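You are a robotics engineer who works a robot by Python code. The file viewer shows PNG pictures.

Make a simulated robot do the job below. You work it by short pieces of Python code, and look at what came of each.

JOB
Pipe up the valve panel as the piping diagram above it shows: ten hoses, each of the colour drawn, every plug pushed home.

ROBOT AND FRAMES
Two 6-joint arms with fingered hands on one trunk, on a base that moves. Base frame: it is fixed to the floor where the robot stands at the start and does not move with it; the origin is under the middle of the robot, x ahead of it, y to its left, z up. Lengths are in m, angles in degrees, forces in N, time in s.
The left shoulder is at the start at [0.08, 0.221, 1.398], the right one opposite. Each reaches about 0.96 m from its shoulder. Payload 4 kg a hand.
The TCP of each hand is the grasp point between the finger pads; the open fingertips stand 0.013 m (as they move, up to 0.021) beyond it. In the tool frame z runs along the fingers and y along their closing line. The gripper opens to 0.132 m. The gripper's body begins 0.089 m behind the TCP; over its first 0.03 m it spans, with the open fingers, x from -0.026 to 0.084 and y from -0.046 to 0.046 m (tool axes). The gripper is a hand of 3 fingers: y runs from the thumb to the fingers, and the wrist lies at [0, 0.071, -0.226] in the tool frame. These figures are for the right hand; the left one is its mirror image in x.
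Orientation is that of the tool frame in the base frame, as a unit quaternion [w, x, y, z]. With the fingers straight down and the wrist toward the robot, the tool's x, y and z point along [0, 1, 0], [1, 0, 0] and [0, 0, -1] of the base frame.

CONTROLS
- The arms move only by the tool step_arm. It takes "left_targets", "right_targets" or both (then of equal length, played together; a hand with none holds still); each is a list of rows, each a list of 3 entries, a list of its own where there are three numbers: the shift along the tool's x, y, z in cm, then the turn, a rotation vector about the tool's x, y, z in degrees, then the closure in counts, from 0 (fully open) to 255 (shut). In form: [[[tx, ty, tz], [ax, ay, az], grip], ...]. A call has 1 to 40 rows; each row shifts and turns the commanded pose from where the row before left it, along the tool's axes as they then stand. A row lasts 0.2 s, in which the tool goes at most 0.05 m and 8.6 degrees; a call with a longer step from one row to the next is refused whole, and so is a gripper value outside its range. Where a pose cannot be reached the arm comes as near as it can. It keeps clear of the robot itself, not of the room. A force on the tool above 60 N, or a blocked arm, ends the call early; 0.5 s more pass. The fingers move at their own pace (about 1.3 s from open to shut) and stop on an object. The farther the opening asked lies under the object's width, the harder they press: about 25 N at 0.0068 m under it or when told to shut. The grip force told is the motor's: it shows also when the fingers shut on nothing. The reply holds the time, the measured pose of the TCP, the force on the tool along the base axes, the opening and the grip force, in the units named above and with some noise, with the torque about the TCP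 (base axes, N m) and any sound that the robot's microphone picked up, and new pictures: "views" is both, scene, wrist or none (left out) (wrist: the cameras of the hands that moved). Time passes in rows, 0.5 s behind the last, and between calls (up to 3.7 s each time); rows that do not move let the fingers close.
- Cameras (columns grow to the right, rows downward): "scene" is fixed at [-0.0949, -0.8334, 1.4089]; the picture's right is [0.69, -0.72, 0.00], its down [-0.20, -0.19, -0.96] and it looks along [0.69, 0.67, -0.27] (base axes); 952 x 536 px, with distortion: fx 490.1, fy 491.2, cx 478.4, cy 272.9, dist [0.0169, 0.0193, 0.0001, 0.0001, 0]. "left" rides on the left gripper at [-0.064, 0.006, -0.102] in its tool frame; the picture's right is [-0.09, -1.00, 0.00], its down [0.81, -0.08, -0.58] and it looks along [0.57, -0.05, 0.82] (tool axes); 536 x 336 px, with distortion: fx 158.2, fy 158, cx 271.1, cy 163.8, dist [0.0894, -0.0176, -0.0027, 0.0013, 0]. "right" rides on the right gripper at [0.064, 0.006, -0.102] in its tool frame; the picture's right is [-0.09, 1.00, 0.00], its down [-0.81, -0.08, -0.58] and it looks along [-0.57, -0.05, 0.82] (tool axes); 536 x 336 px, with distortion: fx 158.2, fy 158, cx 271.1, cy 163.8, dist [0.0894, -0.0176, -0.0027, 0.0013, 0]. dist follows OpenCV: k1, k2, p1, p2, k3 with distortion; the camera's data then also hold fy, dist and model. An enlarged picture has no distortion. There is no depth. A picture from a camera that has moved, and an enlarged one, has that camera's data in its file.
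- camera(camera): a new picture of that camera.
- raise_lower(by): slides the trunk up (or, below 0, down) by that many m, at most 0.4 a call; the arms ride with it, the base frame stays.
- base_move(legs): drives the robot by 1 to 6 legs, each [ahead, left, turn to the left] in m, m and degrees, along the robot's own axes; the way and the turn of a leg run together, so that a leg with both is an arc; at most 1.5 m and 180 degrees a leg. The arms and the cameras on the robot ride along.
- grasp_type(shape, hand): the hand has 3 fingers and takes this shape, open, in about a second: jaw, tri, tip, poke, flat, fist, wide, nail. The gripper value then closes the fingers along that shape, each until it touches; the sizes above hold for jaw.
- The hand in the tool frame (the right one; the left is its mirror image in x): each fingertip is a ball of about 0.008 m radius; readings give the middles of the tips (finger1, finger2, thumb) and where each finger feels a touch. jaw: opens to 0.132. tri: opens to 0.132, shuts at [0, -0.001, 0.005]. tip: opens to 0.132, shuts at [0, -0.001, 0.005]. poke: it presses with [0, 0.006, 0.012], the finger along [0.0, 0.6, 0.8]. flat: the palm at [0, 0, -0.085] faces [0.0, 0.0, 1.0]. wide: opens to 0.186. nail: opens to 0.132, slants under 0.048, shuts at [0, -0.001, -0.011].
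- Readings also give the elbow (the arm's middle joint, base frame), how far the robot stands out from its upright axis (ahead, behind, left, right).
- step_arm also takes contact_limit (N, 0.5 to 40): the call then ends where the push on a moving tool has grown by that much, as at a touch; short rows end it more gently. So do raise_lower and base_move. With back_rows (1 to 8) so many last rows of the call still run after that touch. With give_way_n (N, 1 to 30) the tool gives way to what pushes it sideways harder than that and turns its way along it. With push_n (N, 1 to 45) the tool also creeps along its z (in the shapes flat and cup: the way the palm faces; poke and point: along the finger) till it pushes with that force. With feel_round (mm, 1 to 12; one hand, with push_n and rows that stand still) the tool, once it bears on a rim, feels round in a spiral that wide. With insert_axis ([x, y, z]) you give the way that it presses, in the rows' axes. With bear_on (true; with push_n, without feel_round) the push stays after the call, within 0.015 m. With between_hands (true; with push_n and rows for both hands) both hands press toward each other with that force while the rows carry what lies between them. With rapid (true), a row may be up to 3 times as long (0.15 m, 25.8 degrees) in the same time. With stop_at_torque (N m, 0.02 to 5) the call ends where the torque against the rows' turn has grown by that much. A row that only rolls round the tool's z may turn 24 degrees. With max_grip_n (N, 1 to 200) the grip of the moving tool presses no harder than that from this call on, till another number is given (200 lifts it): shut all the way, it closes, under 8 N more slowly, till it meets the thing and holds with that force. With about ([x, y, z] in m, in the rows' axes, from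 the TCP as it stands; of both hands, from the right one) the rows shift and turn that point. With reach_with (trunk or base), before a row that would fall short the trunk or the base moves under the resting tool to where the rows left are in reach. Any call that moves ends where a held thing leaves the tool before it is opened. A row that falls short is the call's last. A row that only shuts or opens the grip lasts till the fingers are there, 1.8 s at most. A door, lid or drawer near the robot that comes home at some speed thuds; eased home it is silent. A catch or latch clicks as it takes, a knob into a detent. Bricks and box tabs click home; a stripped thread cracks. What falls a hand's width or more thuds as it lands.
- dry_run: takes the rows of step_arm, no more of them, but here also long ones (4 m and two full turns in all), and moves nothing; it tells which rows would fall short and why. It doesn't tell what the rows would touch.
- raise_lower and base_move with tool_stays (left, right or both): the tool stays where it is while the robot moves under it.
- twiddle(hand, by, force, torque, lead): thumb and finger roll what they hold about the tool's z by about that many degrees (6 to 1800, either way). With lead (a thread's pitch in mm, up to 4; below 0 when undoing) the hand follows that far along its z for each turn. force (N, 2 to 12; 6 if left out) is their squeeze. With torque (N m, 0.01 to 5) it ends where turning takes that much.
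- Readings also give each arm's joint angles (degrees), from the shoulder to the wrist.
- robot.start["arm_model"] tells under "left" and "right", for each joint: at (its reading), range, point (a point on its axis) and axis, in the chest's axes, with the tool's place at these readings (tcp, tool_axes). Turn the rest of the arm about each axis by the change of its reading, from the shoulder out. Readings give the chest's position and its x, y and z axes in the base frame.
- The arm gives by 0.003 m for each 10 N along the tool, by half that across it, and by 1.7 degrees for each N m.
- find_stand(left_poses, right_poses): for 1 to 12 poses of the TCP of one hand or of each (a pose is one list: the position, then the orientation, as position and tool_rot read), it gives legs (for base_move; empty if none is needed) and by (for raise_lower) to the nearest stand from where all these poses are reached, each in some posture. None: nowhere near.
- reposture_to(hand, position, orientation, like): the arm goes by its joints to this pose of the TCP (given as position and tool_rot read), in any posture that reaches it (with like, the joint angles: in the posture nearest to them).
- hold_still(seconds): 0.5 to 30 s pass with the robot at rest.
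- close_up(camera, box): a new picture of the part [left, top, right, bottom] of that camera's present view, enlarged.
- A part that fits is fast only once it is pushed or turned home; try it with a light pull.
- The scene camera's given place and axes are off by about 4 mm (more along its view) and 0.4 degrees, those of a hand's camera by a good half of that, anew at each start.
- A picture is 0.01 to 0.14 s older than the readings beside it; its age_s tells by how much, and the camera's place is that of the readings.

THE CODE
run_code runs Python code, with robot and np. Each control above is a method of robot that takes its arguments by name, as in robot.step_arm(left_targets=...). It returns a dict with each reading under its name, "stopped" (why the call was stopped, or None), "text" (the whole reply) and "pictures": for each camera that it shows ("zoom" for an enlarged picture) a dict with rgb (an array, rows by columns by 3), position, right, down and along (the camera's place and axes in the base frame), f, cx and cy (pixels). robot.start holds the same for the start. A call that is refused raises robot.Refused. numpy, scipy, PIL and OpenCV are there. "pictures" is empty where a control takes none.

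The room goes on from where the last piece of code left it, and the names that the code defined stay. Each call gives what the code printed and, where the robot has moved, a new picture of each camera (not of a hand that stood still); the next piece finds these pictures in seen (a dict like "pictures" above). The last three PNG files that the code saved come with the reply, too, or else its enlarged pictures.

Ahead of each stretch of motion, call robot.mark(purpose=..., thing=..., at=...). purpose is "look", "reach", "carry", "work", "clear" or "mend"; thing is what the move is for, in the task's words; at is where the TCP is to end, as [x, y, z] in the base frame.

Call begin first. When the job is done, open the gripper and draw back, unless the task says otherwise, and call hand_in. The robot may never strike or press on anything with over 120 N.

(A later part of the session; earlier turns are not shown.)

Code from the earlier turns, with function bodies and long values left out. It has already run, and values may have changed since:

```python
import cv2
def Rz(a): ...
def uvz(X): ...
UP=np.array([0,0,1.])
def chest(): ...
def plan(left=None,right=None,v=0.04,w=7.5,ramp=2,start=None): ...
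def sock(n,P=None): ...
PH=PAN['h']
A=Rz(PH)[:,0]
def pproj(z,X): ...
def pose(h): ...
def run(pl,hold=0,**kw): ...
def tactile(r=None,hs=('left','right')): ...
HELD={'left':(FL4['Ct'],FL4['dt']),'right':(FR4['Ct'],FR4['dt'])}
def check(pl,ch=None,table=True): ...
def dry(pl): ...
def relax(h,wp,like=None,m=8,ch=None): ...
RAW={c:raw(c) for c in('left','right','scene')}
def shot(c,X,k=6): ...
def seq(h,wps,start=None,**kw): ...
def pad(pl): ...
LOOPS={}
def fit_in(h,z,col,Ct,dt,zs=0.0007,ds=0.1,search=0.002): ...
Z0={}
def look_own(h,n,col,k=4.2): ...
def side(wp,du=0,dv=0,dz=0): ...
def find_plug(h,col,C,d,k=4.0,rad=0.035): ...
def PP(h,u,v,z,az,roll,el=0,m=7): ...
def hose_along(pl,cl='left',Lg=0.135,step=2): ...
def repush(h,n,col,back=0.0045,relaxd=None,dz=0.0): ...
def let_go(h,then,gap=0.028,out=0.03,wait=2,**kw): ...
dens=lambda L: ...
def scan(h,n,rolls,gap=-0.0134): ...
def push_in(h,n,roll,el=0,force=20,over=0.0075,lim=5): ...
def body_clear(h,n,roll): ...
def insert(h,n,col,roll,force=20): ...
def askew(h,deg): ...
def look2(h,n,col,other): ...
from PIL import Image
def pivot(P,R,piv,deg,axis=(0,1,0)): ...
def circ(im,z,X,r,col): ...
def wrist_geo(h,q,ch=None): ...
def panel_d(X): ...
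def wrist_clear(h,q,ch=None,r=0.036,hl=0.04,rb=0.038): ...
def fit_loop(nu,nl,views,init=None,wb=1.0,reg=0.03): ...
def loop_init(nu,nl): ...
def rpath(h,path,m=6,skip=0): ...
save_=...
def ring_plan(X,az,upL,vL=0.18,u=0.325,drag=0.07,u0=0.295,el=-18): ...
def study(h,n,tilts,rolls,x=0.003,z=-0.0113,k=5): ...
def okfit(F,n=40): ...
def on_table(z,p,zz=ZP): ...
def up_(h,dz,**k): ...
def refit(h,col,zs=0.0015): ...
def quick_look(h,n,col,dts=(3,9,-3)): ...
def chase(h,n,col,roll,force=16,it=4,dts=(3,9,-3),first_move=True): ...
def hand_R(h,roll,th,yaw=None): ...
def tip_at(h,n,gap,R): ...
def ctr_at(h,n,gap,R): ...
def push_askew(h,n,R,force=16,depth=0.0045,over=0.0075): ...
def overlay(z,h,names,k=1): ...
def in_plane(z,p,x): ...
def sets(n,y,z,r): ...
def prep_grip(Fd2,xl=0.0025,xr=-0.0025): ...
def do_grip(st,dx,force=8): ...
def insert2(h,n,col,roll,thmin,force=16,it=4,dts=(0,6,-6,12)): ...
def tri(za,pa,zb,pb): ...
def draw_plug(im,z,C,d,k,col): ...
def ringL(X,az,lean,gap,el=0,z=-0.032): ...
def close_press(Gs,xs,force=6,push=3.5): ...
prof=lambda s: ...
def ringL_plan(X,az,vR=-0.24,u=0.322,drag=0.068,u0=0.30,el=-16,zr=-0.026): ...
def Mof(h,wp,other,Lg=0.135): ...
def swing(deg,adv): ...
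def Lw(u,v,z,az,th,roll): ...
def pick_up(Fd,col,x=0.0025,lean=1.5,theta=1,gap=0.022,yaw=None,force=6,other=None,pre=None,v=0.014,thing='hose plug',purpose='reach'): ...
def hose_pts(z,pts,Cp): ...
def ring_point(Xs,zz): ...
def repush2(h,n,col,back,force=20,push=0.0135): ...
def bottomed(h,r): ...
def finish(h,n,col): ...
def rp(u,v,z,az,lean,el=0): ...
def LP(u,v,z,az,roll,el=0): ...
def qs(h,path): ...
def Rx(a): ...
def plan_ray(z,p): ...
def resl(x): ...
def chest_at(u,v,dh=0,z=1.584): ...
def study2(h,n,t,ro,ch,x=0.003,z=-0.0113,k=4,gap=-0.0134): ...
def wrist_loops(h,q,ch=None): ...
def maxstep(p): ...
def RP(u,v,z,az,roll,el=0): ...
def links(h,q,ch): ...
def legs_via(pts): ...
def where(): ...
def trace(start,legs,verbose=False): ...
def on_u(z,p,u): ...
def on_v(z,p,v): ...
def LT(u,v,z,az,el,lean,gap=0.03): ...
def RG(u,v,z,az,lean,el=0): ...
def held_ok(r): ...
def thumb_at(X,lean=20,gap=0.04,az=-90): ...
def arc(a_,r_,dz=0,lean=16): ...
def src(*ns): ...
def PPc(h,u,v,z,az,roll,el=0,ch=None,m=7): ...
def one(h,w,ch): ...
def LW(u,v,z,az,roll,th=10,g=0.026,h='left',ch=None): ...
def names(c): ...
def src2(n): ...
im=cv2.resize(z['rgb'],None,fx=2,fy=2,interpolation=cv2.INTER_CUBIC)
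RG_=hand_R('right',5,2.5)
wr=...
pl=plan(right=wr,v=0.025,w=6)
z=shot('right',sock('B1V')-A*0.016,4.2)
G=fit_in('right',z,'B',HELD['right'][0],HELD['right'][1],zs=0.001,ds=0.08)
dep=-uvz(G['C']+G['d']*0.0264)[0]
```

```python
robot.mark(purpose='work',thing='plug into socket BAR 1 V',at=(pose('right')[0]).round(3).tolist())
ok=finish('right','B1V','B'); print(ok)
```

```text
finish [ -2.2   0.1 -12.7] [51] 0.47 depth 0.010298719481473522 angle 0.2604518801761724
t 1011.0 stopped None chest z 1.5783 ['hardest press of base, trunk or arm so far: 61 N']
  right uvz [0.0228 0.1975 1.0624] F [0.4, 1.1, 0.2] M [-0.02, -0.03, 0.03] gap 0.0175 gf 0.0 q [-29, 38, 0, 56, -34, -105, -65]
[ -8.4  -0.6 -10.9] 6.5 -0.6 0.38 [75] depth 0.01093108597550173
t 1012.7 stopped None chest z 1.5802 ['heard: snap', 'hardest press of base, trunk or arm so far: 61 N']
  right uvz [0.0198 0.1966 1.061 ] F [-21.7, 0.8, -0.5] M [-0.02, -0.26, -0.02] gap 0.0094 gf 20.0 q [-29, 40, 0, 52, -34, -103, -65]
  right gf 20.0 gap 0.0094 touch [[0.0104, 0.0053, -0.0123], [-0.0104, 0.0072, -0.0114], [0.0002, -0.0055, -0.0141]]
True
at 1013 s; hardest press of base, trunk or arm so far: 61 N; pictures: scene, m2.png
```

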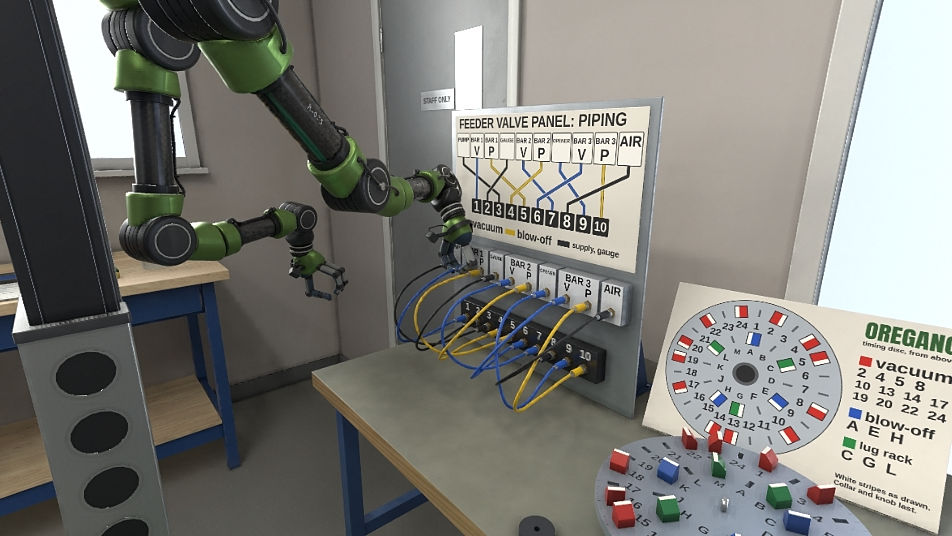

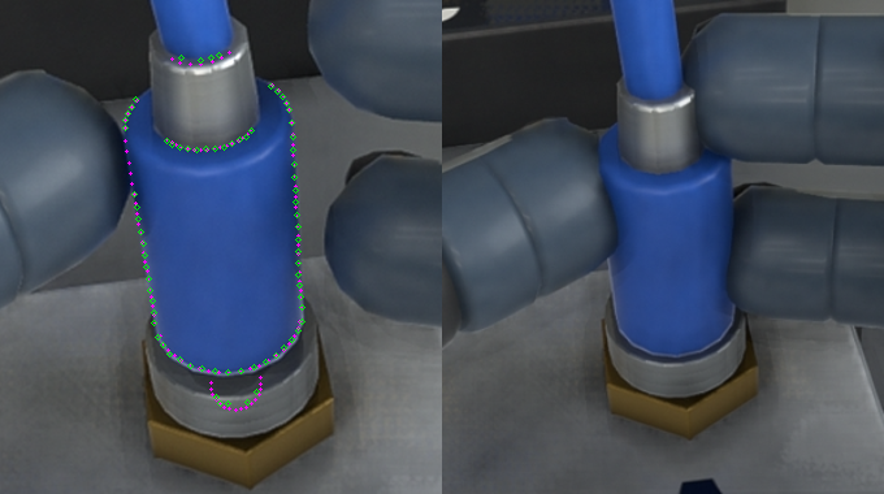

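```python
LOOPS['B1V']=dens(loop_init('B1V','1'))
Rr=let_go('right',[LW(0.115,0.18,1.135,-6,6,10,0.03,'right'),LW(0.27,0.07,1.14,-12,8,22,0.09,'right')],gap=0.019,out=0.035,v=0.04,w=7)
Rr=rpath('right',Rr,m=4,skip=4)
Lh=seq('left',[LW(0.30,0.46,1.02,25,30,12,0.09)],v=0.012,w=3); Lh=[Lh[0]]*(len(Rr)-len(Lh))+Lh
pl=pad({'left':Lh,'right':Rr}); check(pl); print([maxstep(p) for p in pl.values()])
for w_ in Rr[1:]: one('right',w_,chest())
print([w_[2] for w_ in Rr])
```

```text
left rows 14 min margin 23 at 12 jump 2 end q [ 22. -22.   0. 123. -11. -92. -81.] clear [(179.2, 'loopPUMP', 'rk', 0), (184.6, 'table', 'rtip', 0), (232.3, 'loopB1V', 'rm1', 0), (258.2, 'pPUMP', 'fk', 0)]
right rows 14 min margin 5 at 6 jump 17 end q [ -39.  -20.    0.  136.  -45. -105.  -53.] clear [(-3.8, 'sB1V', 'ftip', 0), (-2.4, 'pB1V', 'ftip', 2), (1.4, 'sPUMP', 'fm1', 0), (1.7, 'pB1P', 'tm', 0)]
hands apart 0.220
[(np.float64(1.1006816801251367), np.float64(0.011833376122794436)), (np.float64(6.672957369339645), np.float64(0.038127174080291516))]
[0.02  0.197 1.061] m 13 [-28, 41, 0, 50, -34, -102, -64] [(-2.3, 'pB1V', 'ftip'), (1.7, 'pB1P', 'tm'), (2.1, 'sB1V', 'ftip')] [(136.1, 'B1V'), (137.5, 'PUMP')]
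[0.022 0.196 1.062] m 12 [-28, 41, 0, 51, -34, -103, -65] [(-2.4, 'pB1V', 'ftip'), (2.1, 'loopB1V', 'rtip'), (2.5, 'pB1P', 'tm')] [(137.1, 'B1V'), (138.6, 'PUMP')]
[0.022 0.196 1.063] m 12 [-28, 41, 0, 51, -34, -103, -65] [(-2.4, 'pB1V', 'ftip'), (1.9, 'loopB1V', 'rtip'), (3.4, 'pB1P', 'tm')] [(138.1, 'B1V'), (139.6, 'PUMP')]
[0.023 0.195 1.076] m 10 [-28, 40, 0, 54, -34, -105, -66] [(2.9, 'pB1V', 'ftip'), (5.7, 'loopB1V', 'rtip'), (7.5, 'sB1V', 'ftip')] [(150.5, 'B1V'), (152.2, 'PUMP')]
[0.029 0.193 1.098] m 6 [-29, 38, 0, 61, -35, -109, -69] [(22.6, 'pB1V', 'ftip'), (23.7, 'upblock', 'fdj'), (25.5, 'loopB1V', 'rtip')] [(173.2, 'B1V'), (175.5, 'PUMP')]
[0.051 0.19  1.117] m 5 [-30, 30, 0, 78, -37, -110, -70] [(44.0, 'pB1V', 'ftip'), (46.5, 'loopB1V', 'ftip'), (47.7, 'upblock', 'ftip')] [(194.8, 'B1V'), (199.4, 'PUMP')]
[0.084 0.185 1.129] m 5 [-32, 22, 0, 93, -39, -110, -70] [(63.7, 'loopB1P', 'ttip'), (69.3, 'pB1V', 'ftip'), (69.4, 'loopB1V', 'ftip')] [(214.9, 'B1P'), (218.0, 'B1V')]
[0.117 0.18  1.135] m 7 [-34, 13, 0, 104, -40, -108, -68] [(74.2, 'loopB1P', 'ttip'), (87.4, 'loopB1V', 'rtip'), (96.8, 'loopGAUGE', 'tk')] [(226.0, 'B1P'), (236.1, 'B1V')]
[0.153 0.167 1.137] m 6 [-36, 7, 0, 112, -42, -109, -65] [(86.4, 'loopB1P', 'ttip'), (104.3, 'loopGAUGE', 'tm'), (105.7, 'loopB1V', 'rtip')] [(239.3, 'B1P'), (249.9, 'GAUGE')]
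[0.185 0.146 1.139] m 5 [-38, 1, 0, 119, -43, -110, -62] [(102.8, 'loopB1P', 'ttip'), (109.4, 'loopGAUGE', 'ttip'), (114.5, 'loopB2V', 'tk')] [(253.7, 'B1P'), (259.0, 'GAUGE')]
[0.215 0.123 1.139] m 6 [-39, -6, 0, 125, -44, -109, -59] [(116.6, 'loopGAUGE', 'ttip'), (120.0, 'loopB2V', 'tm'), (122.0, 'loopB1P', 'rtip')] [(266.1, 'B2V'), (269.9, 'GAUGE')]
[0.243 0.097 1.14 ] m 7 [-39, -13, 0, 131, -45, -108, -56] [(125.2, 'loopB2V', 'ttip'), (130.7, 'loopGAUGE', 'ttip'), (142.3, 'loopB1P', 'rtip')] [(274.7, 'B2V'), (283.5, 'GAUGE')]
[0.261 0.079 1.14 ] m 9 [-39, -18, 0, 134, -45, -106, -54] [(130.3, 'loopB2V', 'ttip'), (143.8, 'loopGAUGE', 'ttip'), (157.8, 'loopB1P', 'ftip')] [(282.2, 'B2V'), (294.2, 'GAUGE')]
[0.27 0.07 1.14] m 10 [-39, -20, 0, 136, -45, -105, -53] [(134.1, 'loopB2V', 'ttip'), (151.1, 'loopGAUGE', 'ttip'), (165.8, 'loopB1P', 'ftip')] [(286.4, 'B2V'), (300.1, 'GAUGE')]
[255, 255, 218, 218, 218, 217, 210, 203, 195, 168, 143, 121, 101, 87, 81]
at 1013 s; hardest press of base, trunk or arm so far: 61 N; pictures: none, as the robot has not moved
```

```python
if dry(pl):
    robot.mark(purpose='clear',thing='valve panel',at=Rr[-1][0].round(3).tolist())
    r=run(pl)
    z=robot.close_up(camera='scene',box=[370,90,690,430])['pictures']['zoom']; save_(z,'m1.png',2)
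```

```text
t 1016.1 stopped None chest z 1.5787 ['hardest press of base, trunk or arm so far: 61 N']
  left uvz [0.2996 0.4588 1.0204] F [-0.2, 0.6, -0.5] M [0.02, 0.0, -0.01] gap 0.09 gf 0.1 q [22, -23, 0, 124, -11, -92, -82]
  right uvz [0.2721 0.0715 1.1399] F [0.4, 0.7, 0.4] M [0.05, -0.02, 0.0] gap 0.0901 gf 0.0 q [-42, -21, 0, 137, -46, -106, -50]
  err left [ 0.3 -1.3  0.4] mm 0.23 deg
  err right [-1.9  1.7 -0.1] mm 0.58 deg
at 1016 s; hardest press of base, trunk or arm so far: 61 N; pictures: scene, right, left, m1.png
```

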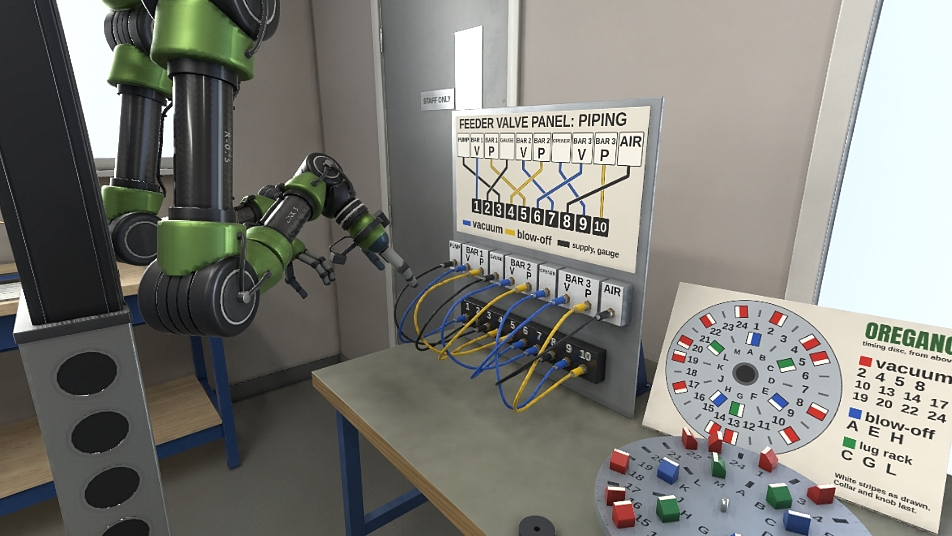

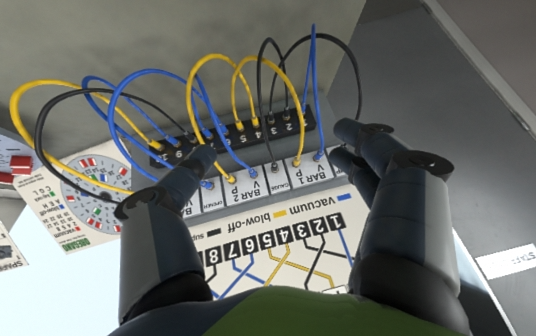

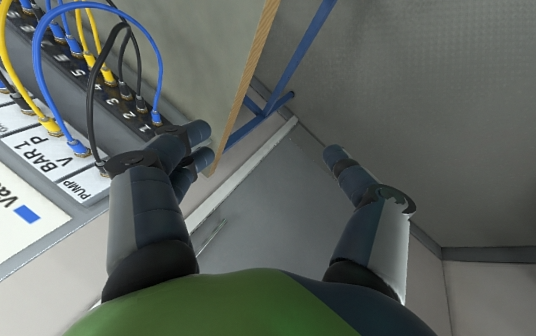

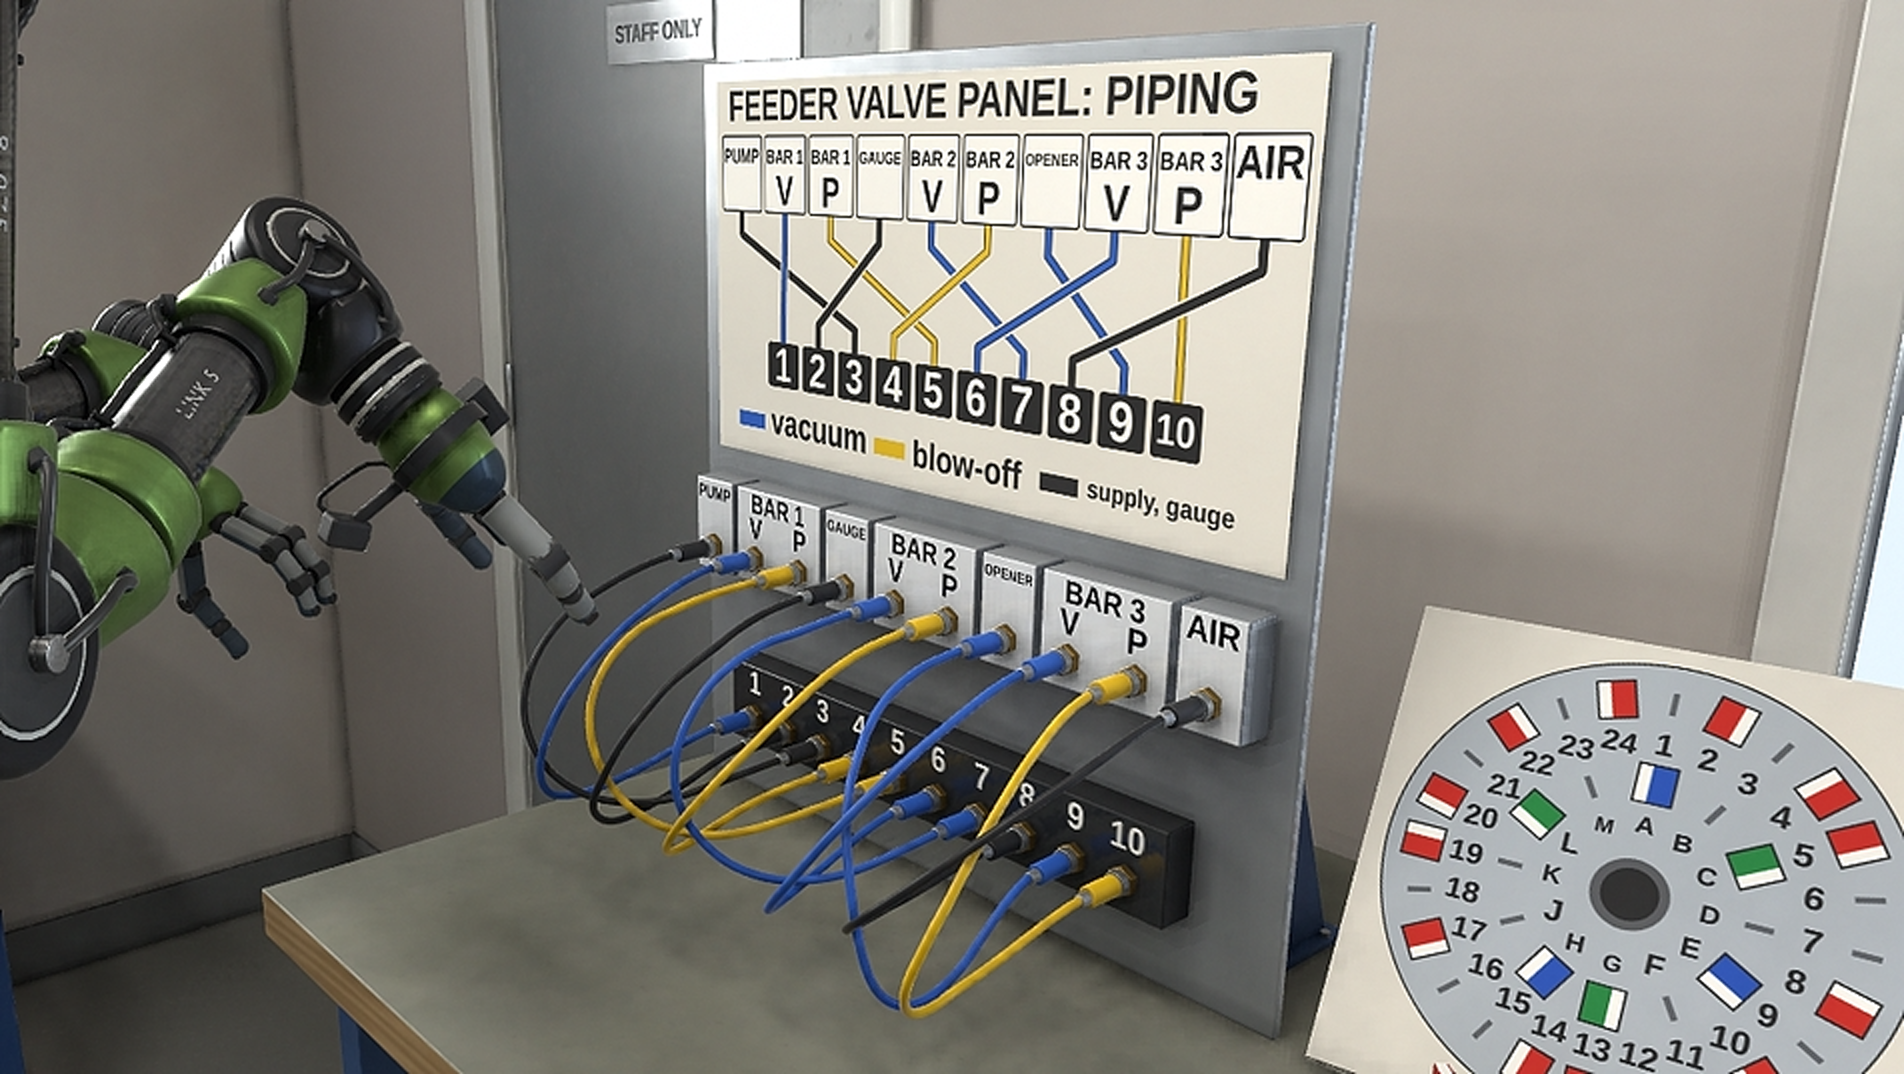

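```python
up_=['PUMP','B1V','B1P','GAUGE','B2V','B2P','OPEN','B3V','B3P','AIR']; lo_=[str(i) for i in range(1,11)]
RAW['scene']=robot.camera(camera='scene')['pictures']['scene']
rows_=[]
for names_ in(up_[:5],up_[5:],lo_[:5],lo_[5:]):
    tiles=[]
    for n_ in names_:
        X=sock(n_)-A*0.012; z=shot('scene',X,6); p_=pproj(z,X)[0]; s_=0.032*z['f']/((X-z['position'])@z['along'])
        M=np.array([[170/s_,0,170-p_[0]*170/s_],[0,170/s_,120-p_[1]*170/s_]]); t_=cv2.warpAffine(z['rgb'],M,(340,240),flags=cv2.INTER_CUBIC)
        cv2.putText(t_,n_,(5,22),0,0.7,(255,0,0),2); tiles.append(t_)
    rows_.append(np.hstack(tiles))
Image.fromarray(np.vstack(rows_)).save('m1.png')
z=robot.close_up(camera='right',box=[0,10,380,250])['pictures']['zoom']; Image.fromarray(cv2.resize(z['rgb'][::-1,::-1],None,fx=3,fy=3,interpolation=cv2.INTER_CUBIC)).save('m2.png')
Image.fromarray(np.vstack([robot.start['pictures']['scene']['rgb'],RAW['scene']['rgb']])).save('m3.png')
```

```text
at 1016 s; hardest press of base, trunk or arm so far: 61 N; pictures: m1.png, m2.png, m3.png
```

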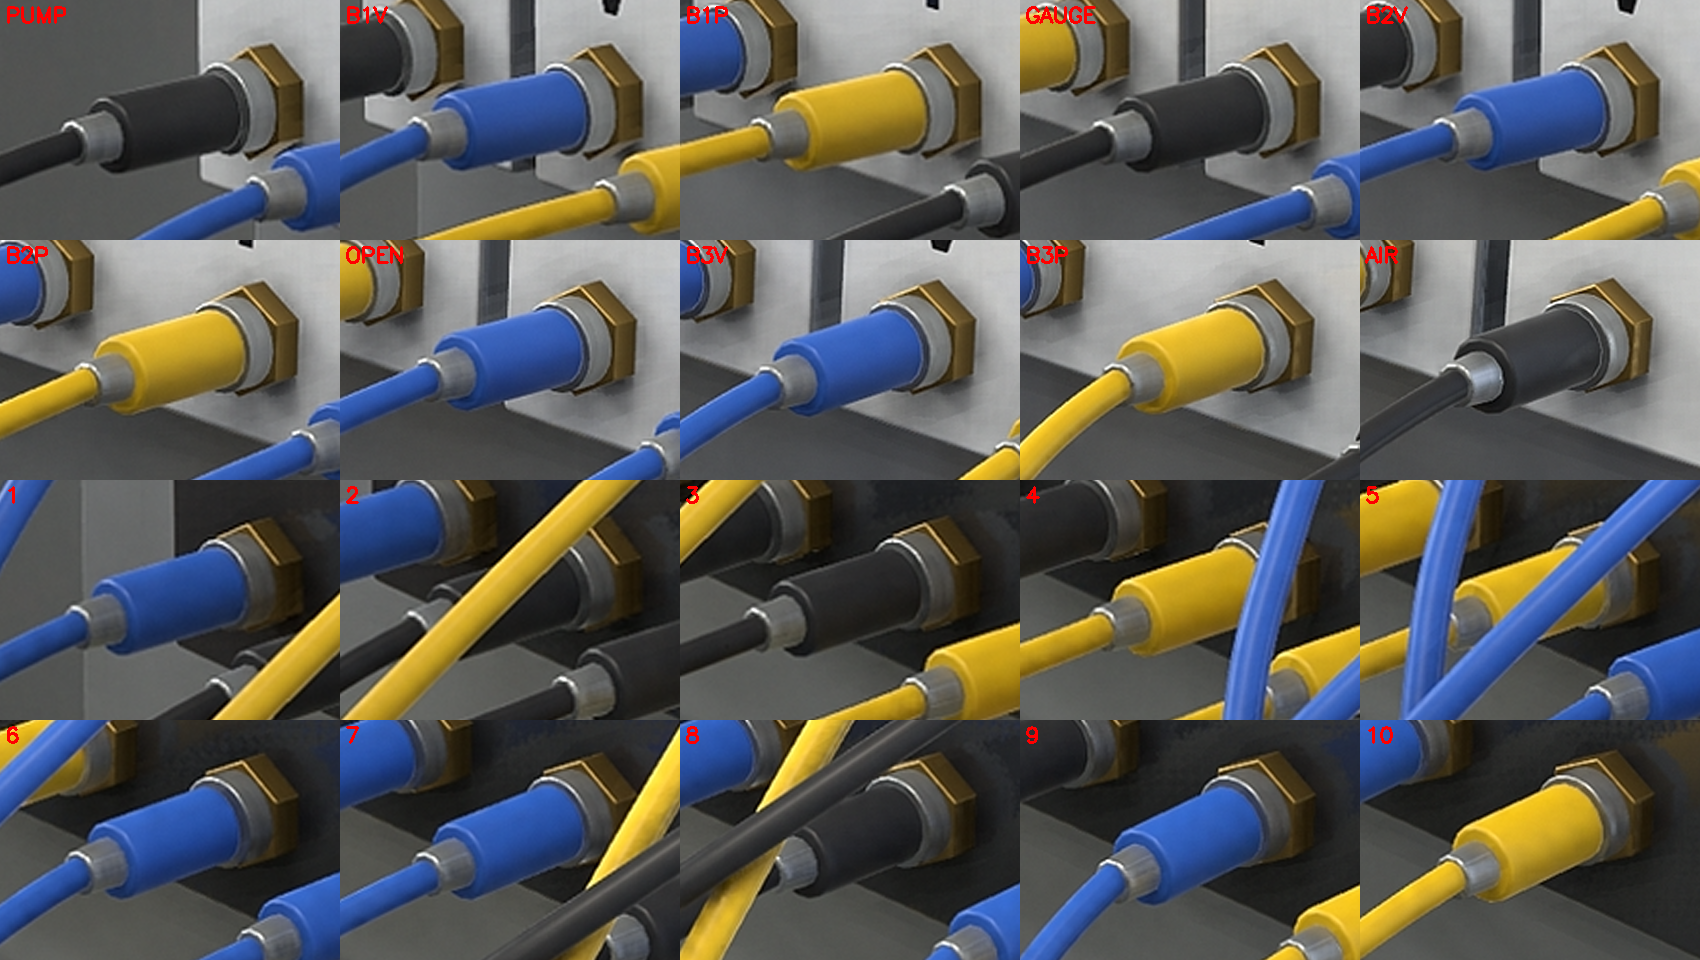

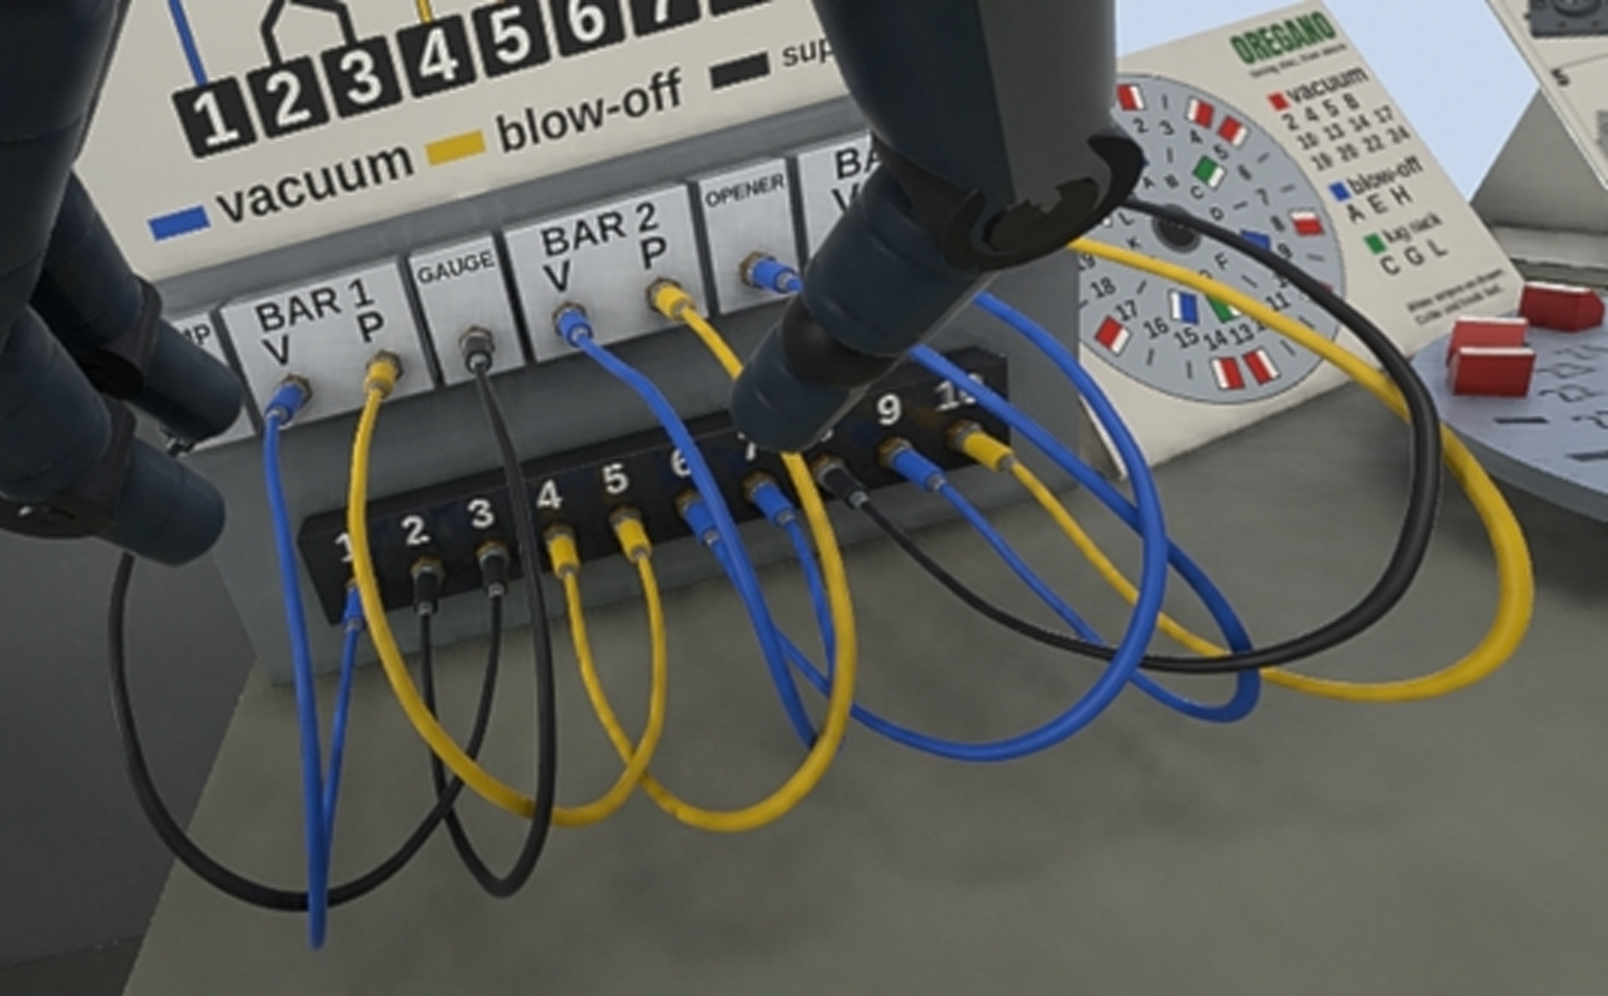

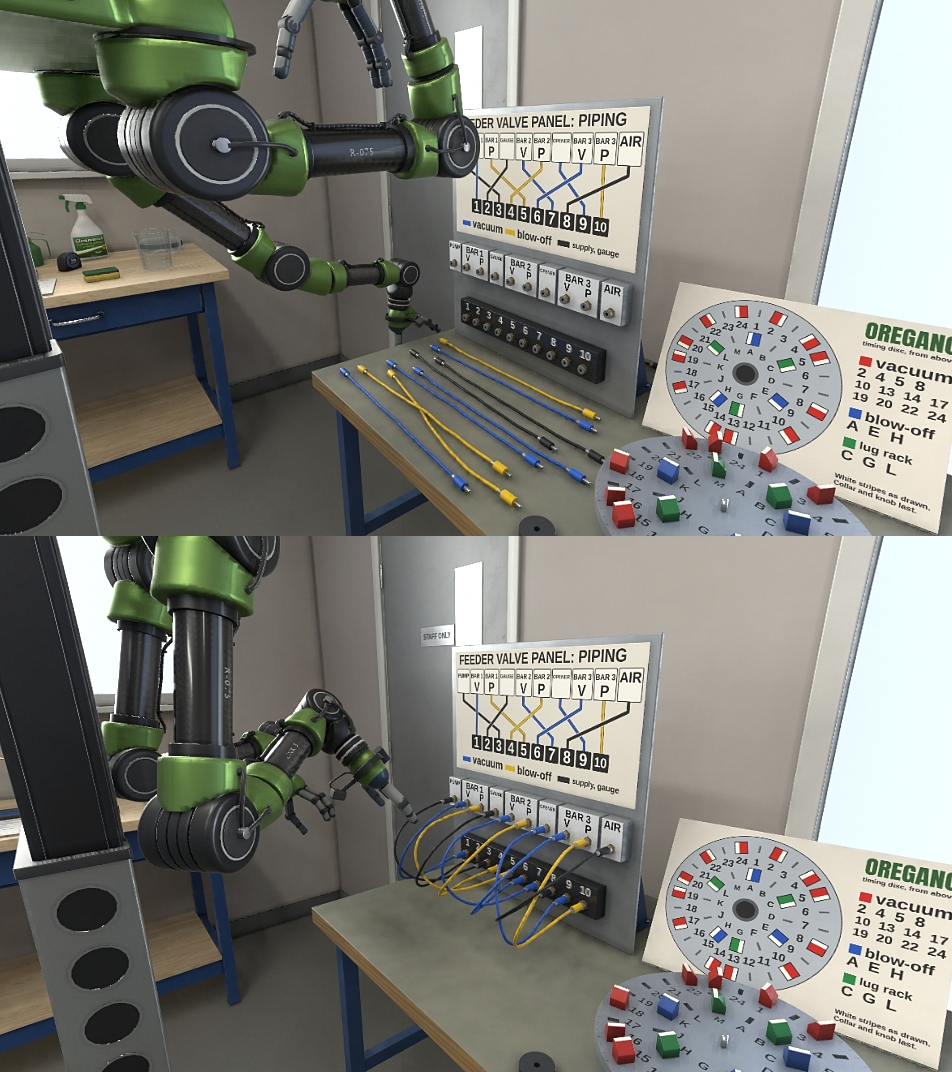

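Request:
hand_in()

```text
Handed in.
```

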